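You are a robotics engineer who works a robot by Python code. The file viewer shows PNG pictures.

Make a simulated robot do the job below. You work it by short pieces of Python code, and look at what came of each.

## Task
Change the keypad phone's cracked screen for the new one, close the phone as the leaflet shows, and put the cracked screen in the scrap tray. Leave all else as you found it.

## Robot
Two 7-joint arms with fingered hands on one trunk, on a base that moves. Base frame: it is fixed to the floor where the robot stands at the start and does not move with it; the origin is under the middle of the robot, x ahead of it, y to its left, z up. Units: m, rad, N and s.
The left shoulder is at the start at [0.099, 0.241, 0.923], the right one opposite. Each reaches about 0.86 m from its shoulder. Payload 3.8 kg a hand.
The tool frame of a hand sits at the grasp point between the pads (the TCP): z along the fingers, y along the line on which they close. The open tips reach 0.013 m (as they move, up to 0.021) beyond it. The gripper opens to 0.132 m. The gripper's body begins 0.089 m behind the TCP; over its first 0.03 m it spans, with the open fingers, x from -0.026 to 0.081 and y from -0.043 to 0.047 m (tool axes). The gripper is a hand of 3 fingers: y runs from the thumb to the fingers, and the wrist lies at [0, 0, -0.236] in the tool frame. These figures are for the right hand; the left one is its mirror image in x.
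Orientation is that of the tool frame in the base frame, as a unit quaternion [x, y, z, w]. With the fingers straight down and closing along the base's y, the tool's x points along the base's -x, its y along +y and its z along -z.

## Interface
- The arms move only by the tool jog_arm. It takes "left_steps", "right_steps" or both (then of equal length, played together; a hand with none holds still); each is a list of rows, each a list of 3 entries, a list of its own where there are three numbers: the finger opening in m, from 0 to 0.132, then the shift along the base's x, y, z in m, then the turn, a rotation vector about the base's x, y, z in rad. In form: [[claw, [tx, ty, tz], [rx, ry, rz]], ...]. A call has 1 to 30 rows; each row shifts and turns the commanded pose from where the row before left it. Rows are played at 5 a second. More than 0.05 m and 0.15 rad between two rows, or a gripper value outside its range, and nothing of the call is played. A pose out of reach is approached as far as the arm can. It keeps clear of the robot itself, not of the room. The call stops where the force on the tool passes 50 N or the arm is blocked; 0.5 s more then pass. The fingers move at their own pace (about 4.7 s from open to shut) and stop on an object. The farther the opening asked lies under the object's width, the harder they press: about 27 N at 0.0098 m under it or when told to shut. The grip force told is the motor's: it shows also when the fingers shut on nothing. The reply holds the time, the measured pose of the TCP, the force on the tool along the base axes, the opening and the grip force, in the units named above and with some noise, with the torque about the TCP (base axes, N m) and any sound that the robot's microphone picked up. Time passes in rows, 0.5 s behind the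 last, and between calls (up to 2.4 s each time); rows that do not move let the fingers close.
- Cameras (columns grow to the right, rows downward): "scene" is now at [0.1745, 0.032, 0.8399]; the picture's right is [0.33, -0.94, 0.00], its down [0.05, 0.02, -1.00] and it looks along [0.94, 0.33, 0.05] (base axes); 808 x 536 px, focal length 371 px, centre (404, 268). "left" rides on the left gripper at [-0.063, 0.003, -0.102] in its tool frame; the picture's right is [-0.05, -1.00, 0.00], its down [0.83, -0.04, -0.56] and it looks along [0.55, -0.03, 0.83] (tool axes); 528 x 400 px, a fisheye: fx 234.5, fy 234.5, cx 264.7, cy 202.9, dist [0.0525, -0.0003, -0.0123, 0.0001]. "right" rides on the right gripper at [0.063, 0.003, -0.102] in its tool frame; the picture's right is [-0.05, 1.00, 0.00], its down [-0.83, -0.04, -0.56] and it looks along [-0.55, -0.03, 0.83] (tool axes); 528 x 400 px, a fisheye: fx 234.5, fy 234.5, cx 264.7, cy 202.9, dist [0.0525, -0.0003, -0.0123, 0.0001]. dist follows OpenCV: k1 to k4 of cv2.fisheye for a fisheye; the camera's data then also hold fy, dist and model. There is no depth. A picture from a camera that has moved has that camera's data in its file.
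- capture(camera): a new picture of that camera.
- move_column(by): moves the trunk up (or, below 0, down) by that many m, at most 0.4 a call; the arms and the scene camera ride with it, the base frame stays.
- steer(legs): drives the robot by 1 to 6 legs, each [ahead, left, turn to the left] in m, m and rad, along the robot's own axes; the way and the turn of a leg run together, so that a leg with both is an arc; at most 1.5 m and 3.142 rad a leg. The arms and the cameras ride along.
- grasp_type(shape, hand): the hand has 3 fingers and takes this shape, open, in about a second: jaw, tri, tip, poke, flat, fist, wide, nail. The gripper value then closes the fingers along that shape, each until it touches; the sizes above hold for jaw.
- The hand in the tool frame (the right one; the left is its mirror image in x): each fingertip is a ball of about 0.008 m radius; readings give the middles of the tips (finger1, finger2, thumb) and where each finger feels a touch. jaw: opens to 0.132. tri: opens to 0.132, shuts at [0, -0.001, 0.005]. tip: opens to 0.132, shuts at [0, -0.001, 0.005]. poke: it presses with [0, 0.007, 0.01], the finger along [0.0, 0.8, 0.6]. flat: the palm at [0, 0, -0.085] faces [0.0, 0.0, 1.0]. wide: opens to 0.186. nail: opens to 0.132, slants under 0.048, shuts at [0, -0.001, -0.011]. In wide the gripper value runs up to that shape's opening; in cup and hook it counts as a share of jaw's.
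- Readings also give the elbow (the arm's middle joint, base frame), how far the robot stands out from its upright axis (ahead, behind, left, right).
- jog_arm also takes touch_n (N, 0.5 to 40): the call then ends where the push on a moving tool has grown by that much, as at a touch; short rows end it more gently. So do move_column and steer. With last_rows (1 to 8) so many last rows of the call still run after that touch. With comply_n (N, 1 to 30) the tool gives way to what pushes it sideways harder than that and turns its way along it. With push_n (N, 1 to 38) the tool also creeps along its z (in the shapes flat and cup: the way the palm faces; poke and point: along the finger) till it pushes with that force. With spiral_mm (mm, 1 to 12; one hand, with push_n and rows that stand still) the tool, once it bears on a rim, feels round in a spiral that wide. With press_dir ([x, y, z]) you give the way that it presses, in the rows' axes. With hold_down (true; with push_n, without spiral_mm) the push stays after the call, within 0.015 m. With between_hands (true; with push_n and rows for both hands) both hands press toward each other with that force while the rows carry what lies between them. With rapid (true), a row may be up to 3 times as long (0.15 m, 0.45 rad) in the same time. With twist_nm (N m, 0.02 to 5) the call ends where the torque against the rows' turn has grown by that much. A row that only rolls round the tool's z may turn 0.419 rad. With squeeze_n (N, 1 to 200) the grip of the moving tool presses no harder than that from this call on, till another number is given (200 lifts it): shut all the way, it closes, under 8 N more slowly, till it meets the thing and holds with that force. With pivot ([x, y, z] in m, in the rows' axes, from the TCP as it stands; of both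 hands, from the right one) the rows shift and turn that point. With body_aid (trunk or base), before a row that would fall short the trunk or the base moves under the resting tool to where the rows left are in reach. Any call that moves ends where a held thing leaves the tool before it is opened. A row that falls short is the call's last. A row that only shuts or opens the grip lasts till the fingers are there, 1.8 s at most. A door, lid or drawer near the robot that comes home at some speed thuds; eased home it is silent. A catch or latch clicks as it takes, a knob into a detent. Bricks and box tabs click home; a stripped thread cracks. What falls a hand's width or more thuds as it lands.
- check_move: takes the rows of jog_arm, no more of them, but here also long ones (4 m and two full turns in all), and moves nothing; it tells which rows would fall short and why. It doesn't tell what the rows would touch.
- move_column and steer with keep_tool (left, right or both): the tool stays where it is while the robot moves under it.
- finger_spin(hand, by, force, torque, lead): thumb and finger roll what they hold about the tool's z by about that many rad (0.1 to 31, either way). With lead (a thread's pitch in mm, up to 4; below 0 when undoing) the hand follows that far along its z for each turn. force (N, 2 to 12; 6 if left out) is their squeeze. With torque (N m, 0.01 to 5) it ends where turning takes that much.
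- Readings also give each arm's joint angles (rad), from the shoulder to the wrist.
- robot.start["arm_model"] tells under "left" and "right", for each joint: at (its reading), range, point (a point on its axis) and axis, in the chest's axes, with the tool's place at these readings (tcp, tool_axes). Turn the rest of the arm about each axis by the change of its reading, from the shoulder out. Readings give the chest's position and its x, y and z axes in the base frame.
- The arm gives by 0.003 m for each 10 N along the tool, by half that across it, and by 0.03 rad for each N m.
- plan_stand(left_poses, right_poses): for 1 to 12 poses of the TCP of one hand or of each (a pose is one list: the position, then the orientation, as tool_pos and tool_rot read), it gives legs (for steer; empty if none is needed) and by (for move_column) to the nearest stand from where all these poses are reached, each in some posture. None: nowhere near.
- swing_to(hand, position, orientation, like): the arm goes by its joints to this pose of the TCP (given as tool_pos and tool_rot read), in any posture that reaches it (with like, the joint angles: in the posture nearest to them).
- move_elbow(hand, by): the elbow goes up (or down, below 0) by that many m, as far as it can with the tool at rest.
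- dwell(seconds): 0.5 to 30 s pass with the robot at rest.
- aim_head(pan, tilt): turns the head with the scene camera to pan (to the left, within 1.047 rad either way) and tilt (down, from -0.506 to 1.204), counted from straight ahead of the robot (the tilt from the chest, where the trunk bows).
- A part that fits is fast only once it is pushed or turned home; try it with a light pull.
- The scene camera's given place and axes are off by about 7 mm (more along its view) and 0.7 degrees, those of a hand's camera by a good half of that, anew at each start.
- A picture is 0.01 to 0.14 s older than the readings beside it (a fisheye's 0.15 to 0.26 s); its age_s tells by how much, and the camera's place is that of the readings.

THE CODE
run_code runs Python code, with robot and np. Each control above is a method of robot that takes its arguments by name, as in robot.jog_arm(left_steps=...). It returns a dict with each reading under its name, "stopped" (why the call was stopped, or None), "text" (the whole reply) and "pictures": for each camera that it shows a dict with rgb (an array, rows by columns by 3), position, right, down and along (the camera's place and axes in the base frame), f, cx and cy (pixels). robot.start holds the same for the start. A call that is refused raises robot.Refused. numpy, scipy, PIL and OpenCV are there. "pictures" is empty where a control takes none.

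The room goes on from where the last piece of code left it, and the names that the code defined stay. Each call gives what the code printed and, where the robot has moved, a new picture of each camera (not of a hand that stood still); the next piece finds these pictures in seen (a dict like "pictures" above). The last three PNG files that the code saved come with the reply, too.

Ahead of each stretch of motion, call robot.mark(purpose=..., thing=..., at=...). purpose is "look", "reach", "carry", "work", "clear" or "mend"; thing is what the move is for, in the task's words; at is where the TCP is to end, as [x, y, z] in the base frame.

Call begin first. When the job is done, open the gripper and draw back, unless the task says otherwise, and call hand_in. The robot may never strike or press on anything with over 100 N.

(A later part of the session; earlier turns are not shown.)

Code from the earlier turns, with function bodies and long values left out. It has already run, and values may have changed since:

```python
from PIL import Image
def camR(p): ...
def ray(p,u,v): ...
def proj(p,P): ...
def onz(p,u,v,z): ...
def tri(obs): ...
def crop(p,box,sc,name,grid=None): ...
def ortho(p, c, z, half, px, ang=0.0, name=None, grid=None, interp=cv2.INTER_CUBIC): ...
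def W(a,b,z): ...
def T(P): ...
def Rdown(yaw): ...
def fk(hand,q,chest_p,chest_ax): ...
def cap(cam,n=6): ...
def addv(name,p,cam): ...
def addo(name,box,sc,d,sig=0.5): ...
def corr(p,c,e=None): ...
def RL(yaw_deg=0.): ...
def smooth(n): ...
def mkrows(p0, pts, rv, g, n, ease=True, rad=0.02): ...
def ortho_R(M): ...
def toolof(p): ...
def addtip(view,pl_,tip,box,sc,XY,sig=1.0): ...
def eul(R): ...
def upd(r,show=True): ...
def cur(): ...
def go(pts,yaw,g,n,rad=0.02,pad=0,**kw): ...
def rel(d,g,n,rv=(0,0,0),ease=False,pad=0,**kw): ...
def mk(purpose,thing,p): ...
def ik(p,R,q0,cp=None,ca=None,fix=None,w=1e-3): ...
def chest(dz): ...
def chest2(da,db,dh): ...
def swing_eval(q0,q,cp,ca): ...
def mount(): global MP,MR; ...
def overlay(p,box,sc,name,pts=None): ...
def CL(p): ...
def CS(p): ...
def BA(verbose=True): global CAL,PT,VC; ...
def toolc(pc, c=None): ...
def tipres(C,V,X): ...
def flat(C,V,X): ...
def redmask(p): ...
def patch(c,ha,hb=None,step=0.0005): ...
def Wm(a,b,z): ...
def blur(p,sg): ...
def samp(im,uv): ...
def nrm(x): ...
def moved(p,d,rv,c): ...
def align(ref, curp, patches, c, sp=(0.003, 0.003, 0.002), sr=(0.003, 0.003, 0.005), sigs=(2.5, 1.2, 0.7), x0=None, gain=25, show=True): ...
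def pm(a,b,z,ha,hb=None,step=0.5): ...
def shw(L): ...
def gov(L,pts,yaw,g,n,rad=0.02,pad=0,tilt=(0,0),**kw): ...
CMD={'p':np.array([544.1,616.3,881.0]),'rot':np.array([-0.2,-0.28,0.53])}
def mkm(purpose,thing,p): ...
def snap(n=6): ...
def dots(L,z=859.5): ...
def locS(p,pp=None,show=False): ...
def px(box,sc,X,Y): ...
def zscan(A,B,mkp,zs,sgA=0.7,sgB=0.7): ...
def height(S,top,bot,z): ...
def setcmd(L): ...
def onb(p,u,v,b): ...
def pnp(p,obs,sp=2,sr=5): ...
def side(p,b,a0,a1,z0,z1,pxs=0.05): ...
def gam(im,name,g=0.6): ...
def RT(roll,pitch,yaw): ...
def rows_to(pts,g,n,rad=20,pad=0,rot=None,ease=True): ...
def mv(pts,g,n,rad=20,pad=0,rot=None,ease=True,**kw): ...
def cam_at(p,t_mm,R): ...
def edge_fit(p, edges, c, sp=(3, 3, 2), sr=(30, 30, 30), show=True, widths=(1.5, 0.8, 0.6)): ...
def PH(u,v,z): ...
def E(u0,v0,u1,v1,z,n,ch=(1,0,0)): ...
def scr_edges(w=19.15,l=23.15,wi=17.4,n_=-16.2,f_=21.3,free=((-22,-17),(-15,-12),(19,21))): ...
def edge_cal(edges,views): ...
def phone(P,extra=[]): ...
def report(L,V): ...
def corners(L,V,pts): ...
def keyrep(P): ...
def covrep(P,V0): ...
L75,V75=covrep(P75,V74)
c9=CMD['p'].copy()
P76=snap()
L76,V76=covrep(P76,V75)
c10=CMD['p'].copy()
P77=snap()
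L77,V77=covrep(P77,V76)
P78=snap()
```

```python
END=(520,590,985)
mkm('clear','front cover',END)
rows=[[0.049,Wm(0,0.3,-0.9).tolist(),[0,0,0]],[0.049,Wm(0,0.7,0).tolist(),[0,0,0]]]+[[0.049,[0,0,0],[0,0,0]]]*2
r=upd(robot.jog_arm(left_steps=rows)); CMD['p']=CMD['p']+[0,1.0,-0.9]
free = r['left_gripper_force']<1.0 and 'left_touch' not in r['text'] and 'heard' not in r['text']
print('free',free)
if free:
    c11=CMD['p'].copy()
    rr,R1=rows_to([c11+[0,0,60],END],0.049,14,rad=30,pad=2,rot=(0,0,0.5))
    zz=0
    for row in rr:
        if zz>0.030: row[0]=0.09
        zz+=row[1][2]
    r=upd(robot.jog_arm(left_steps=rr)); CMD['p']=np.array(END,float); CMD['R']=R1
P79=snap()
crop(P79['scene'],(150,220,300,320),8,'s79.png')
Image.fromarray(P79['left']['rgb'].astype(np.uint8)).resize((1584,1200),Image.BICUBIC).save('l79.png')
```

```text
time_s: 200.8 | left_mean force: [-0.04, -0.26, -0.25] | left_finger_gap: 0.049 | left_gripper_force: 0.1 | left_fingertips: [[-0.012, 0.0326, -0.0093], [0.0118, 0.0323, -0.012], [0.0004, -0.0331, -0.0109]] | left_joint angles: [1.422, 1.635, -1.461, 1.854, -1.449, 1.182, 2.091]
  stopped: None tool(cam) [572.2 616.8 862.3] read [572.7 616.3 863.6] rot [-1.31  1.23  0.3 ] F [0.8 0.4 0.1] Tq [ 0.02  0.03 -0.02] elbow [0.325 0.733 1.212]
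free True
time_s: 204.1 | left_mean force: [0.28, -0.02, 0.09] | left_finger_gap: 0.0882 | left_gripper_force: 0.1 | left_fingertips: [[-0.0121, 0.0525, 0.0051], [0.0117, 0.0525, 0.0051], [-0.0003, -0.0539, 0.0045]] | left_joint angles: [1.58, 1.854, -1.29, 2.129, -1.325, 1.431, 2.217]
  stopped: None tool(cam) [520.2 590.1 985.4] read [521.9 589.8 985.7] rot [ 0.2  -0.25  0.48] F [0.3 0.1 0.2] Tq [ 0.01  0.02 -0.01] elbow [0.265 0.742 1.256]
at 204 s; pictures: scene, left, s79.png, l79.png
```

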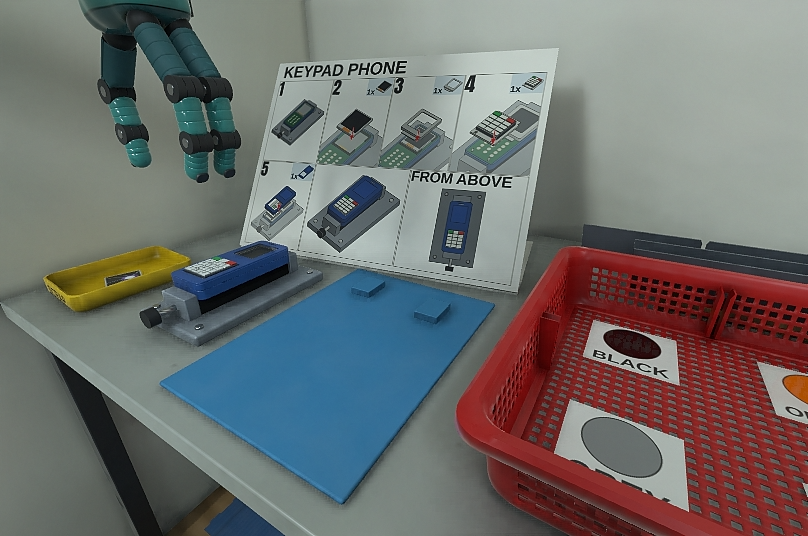

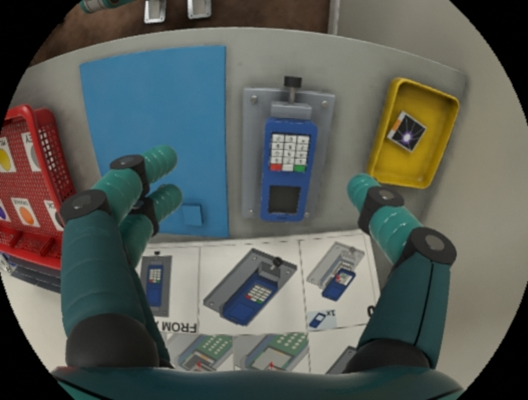

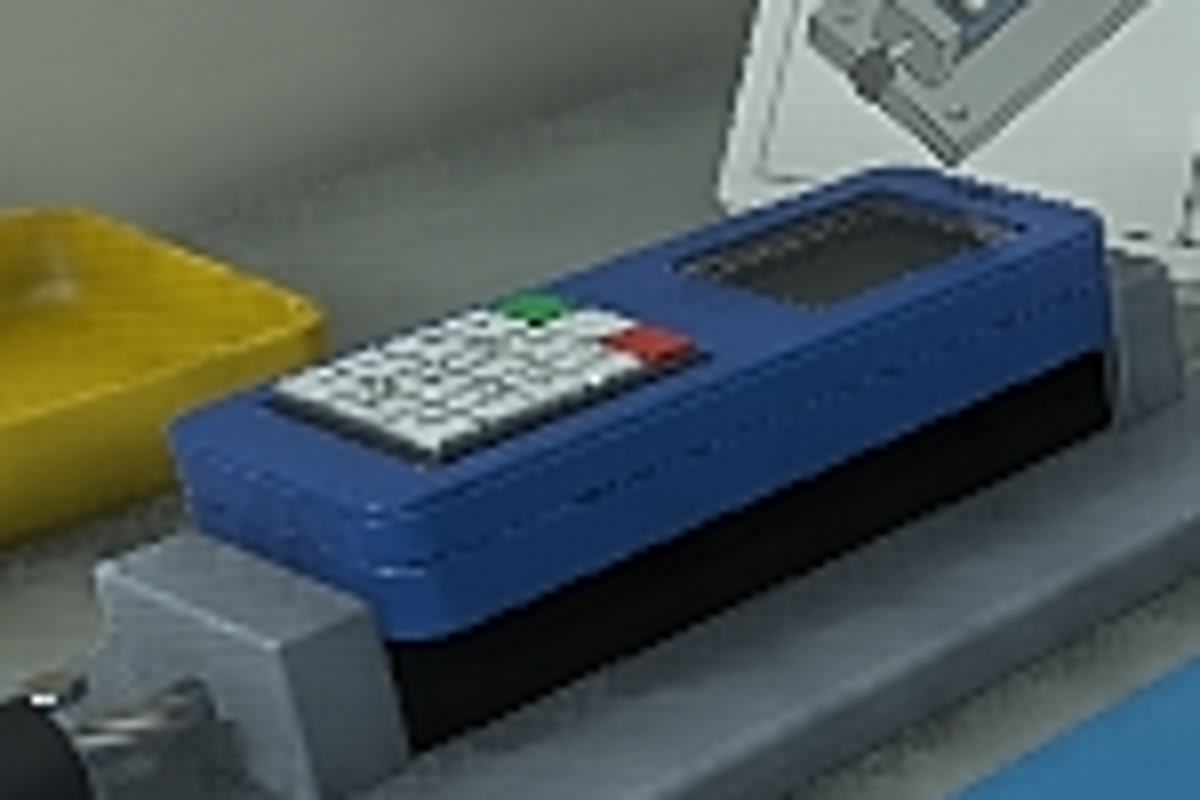

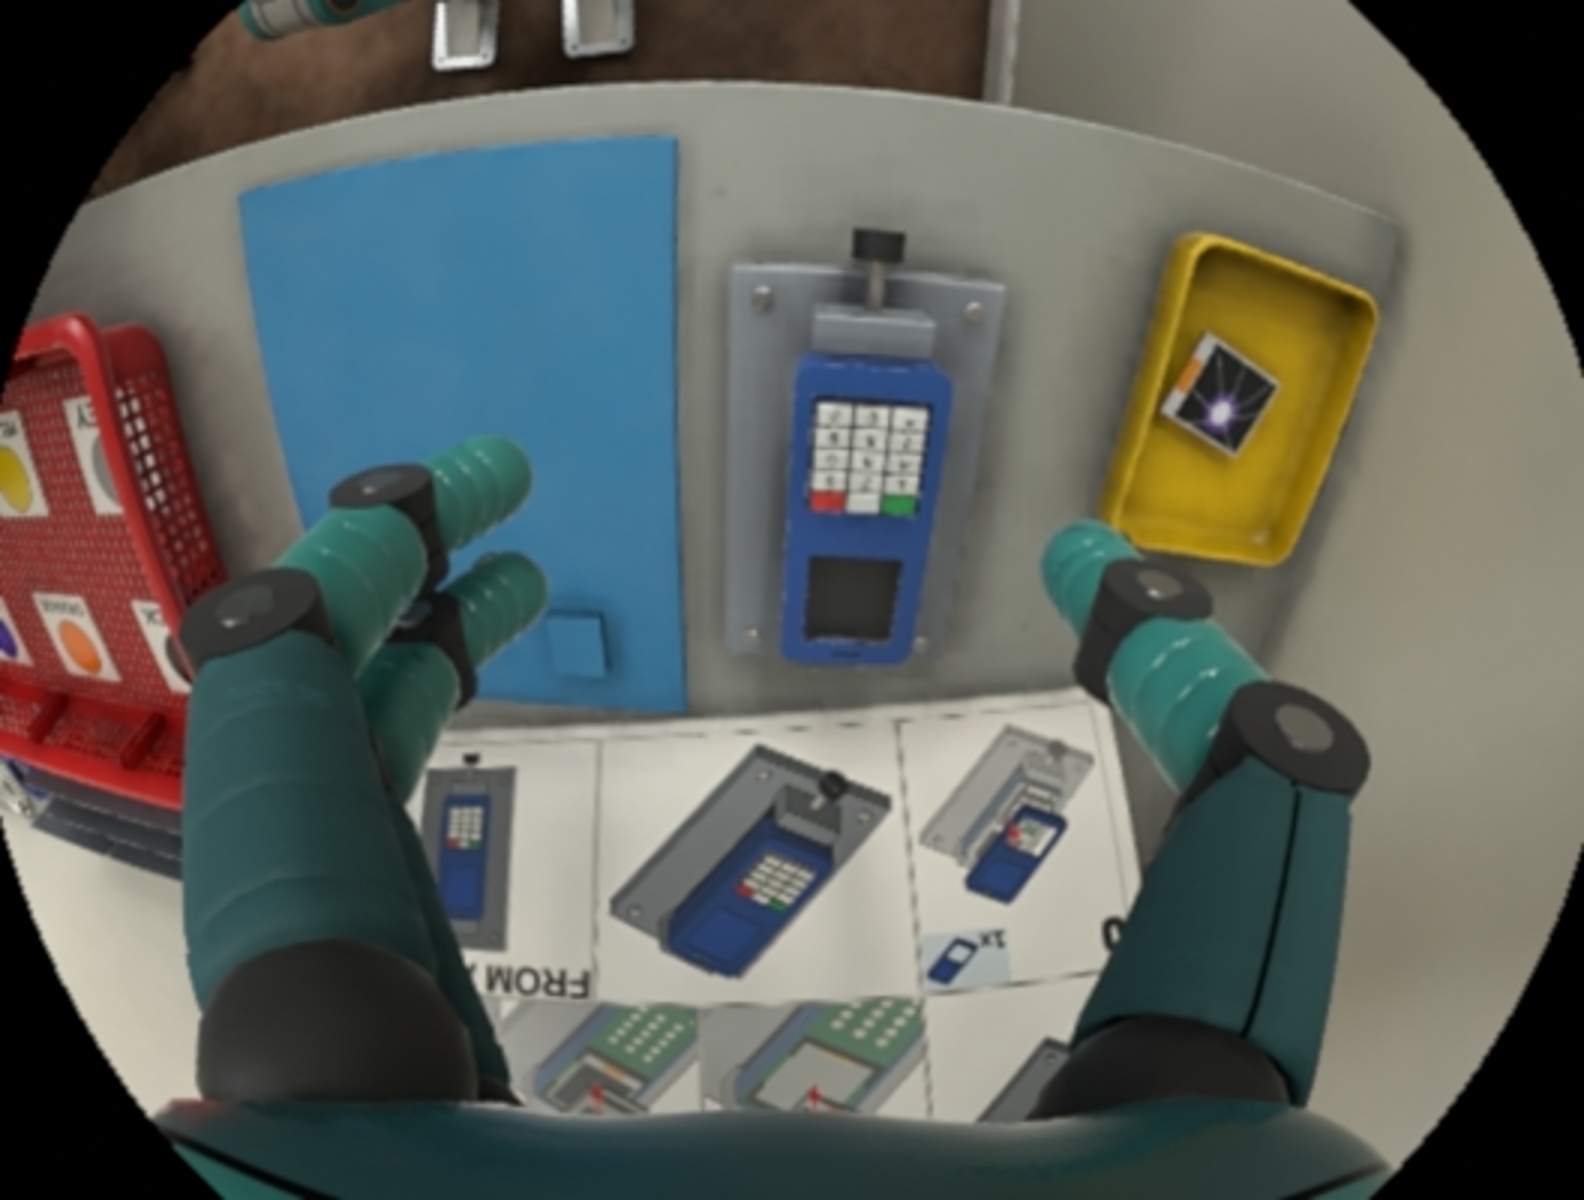

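```python
S79=locS(P79['scene'])
Image.fromarray(np.concatenate([VC['s5']['rgb'],P79['scene']['rgb']],0).astype(np.uint8)).save('cmp.png')
im=np.concatenate([side(S79,591.2,505,640,850,885,0.1),side(VC['s5'],591.2,505,640,850,885,0.1)],0); Image.fromarray(im).save('side.png')
crop(P79['scene'],(35,235,200,320),8,'tray.png')
```

```text
at 204 s; pictures: cmp.png, side.png, tray.png
```

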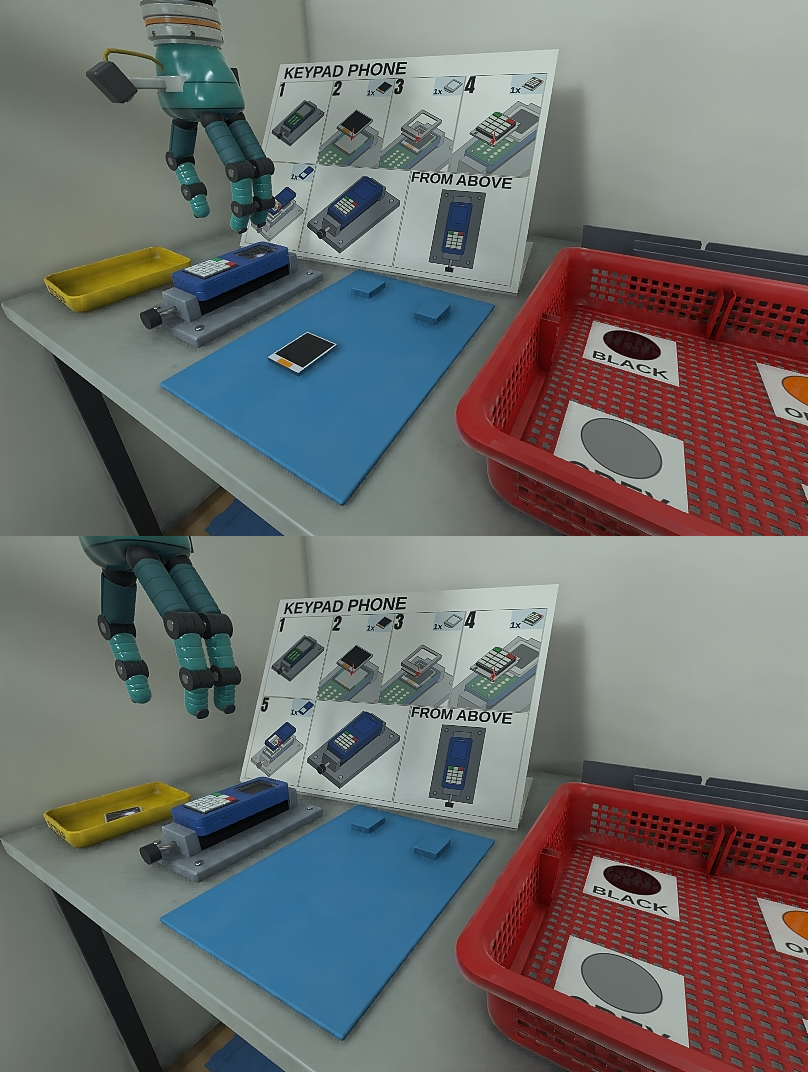

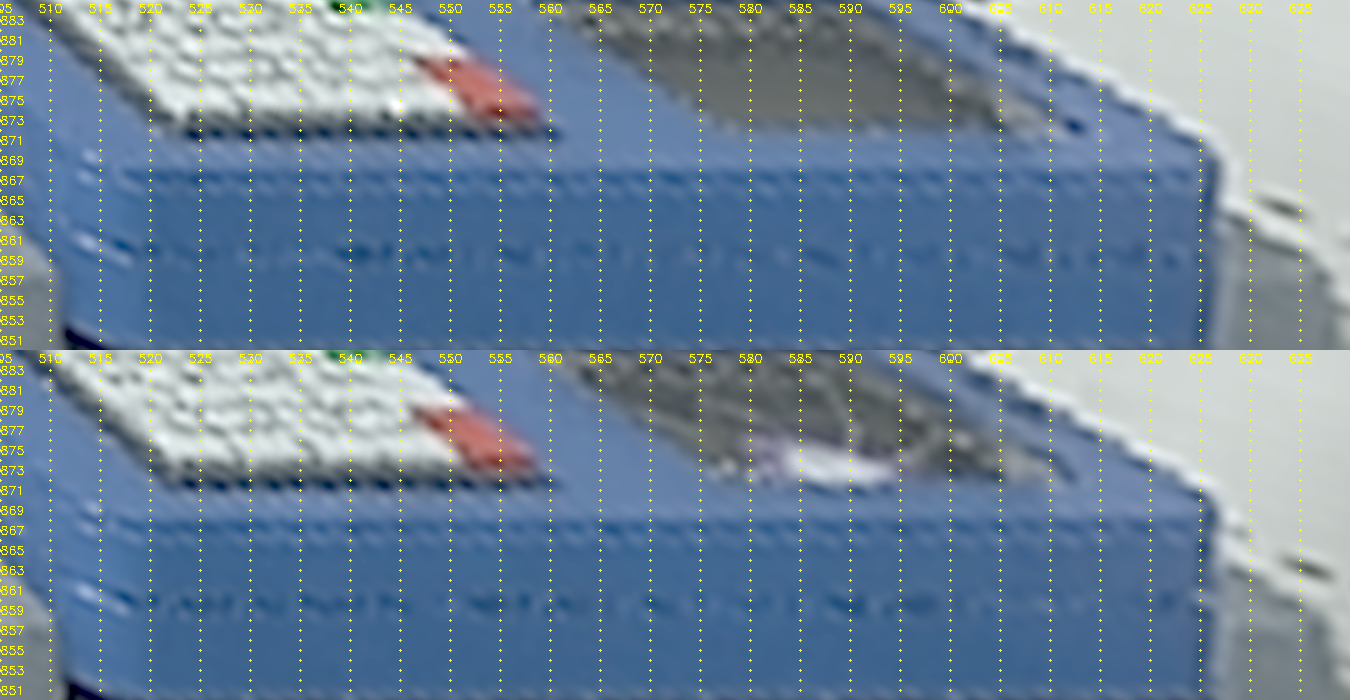

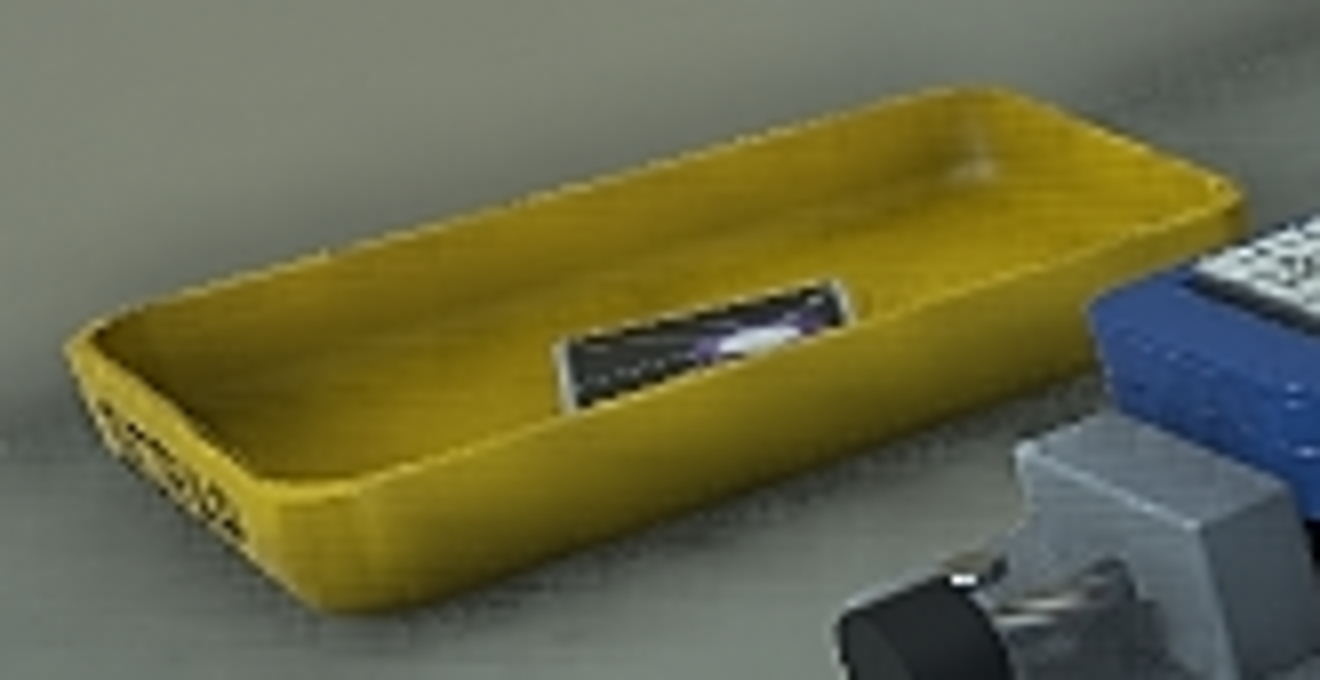

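Request:
hand_in()

```text
Handed in.
```

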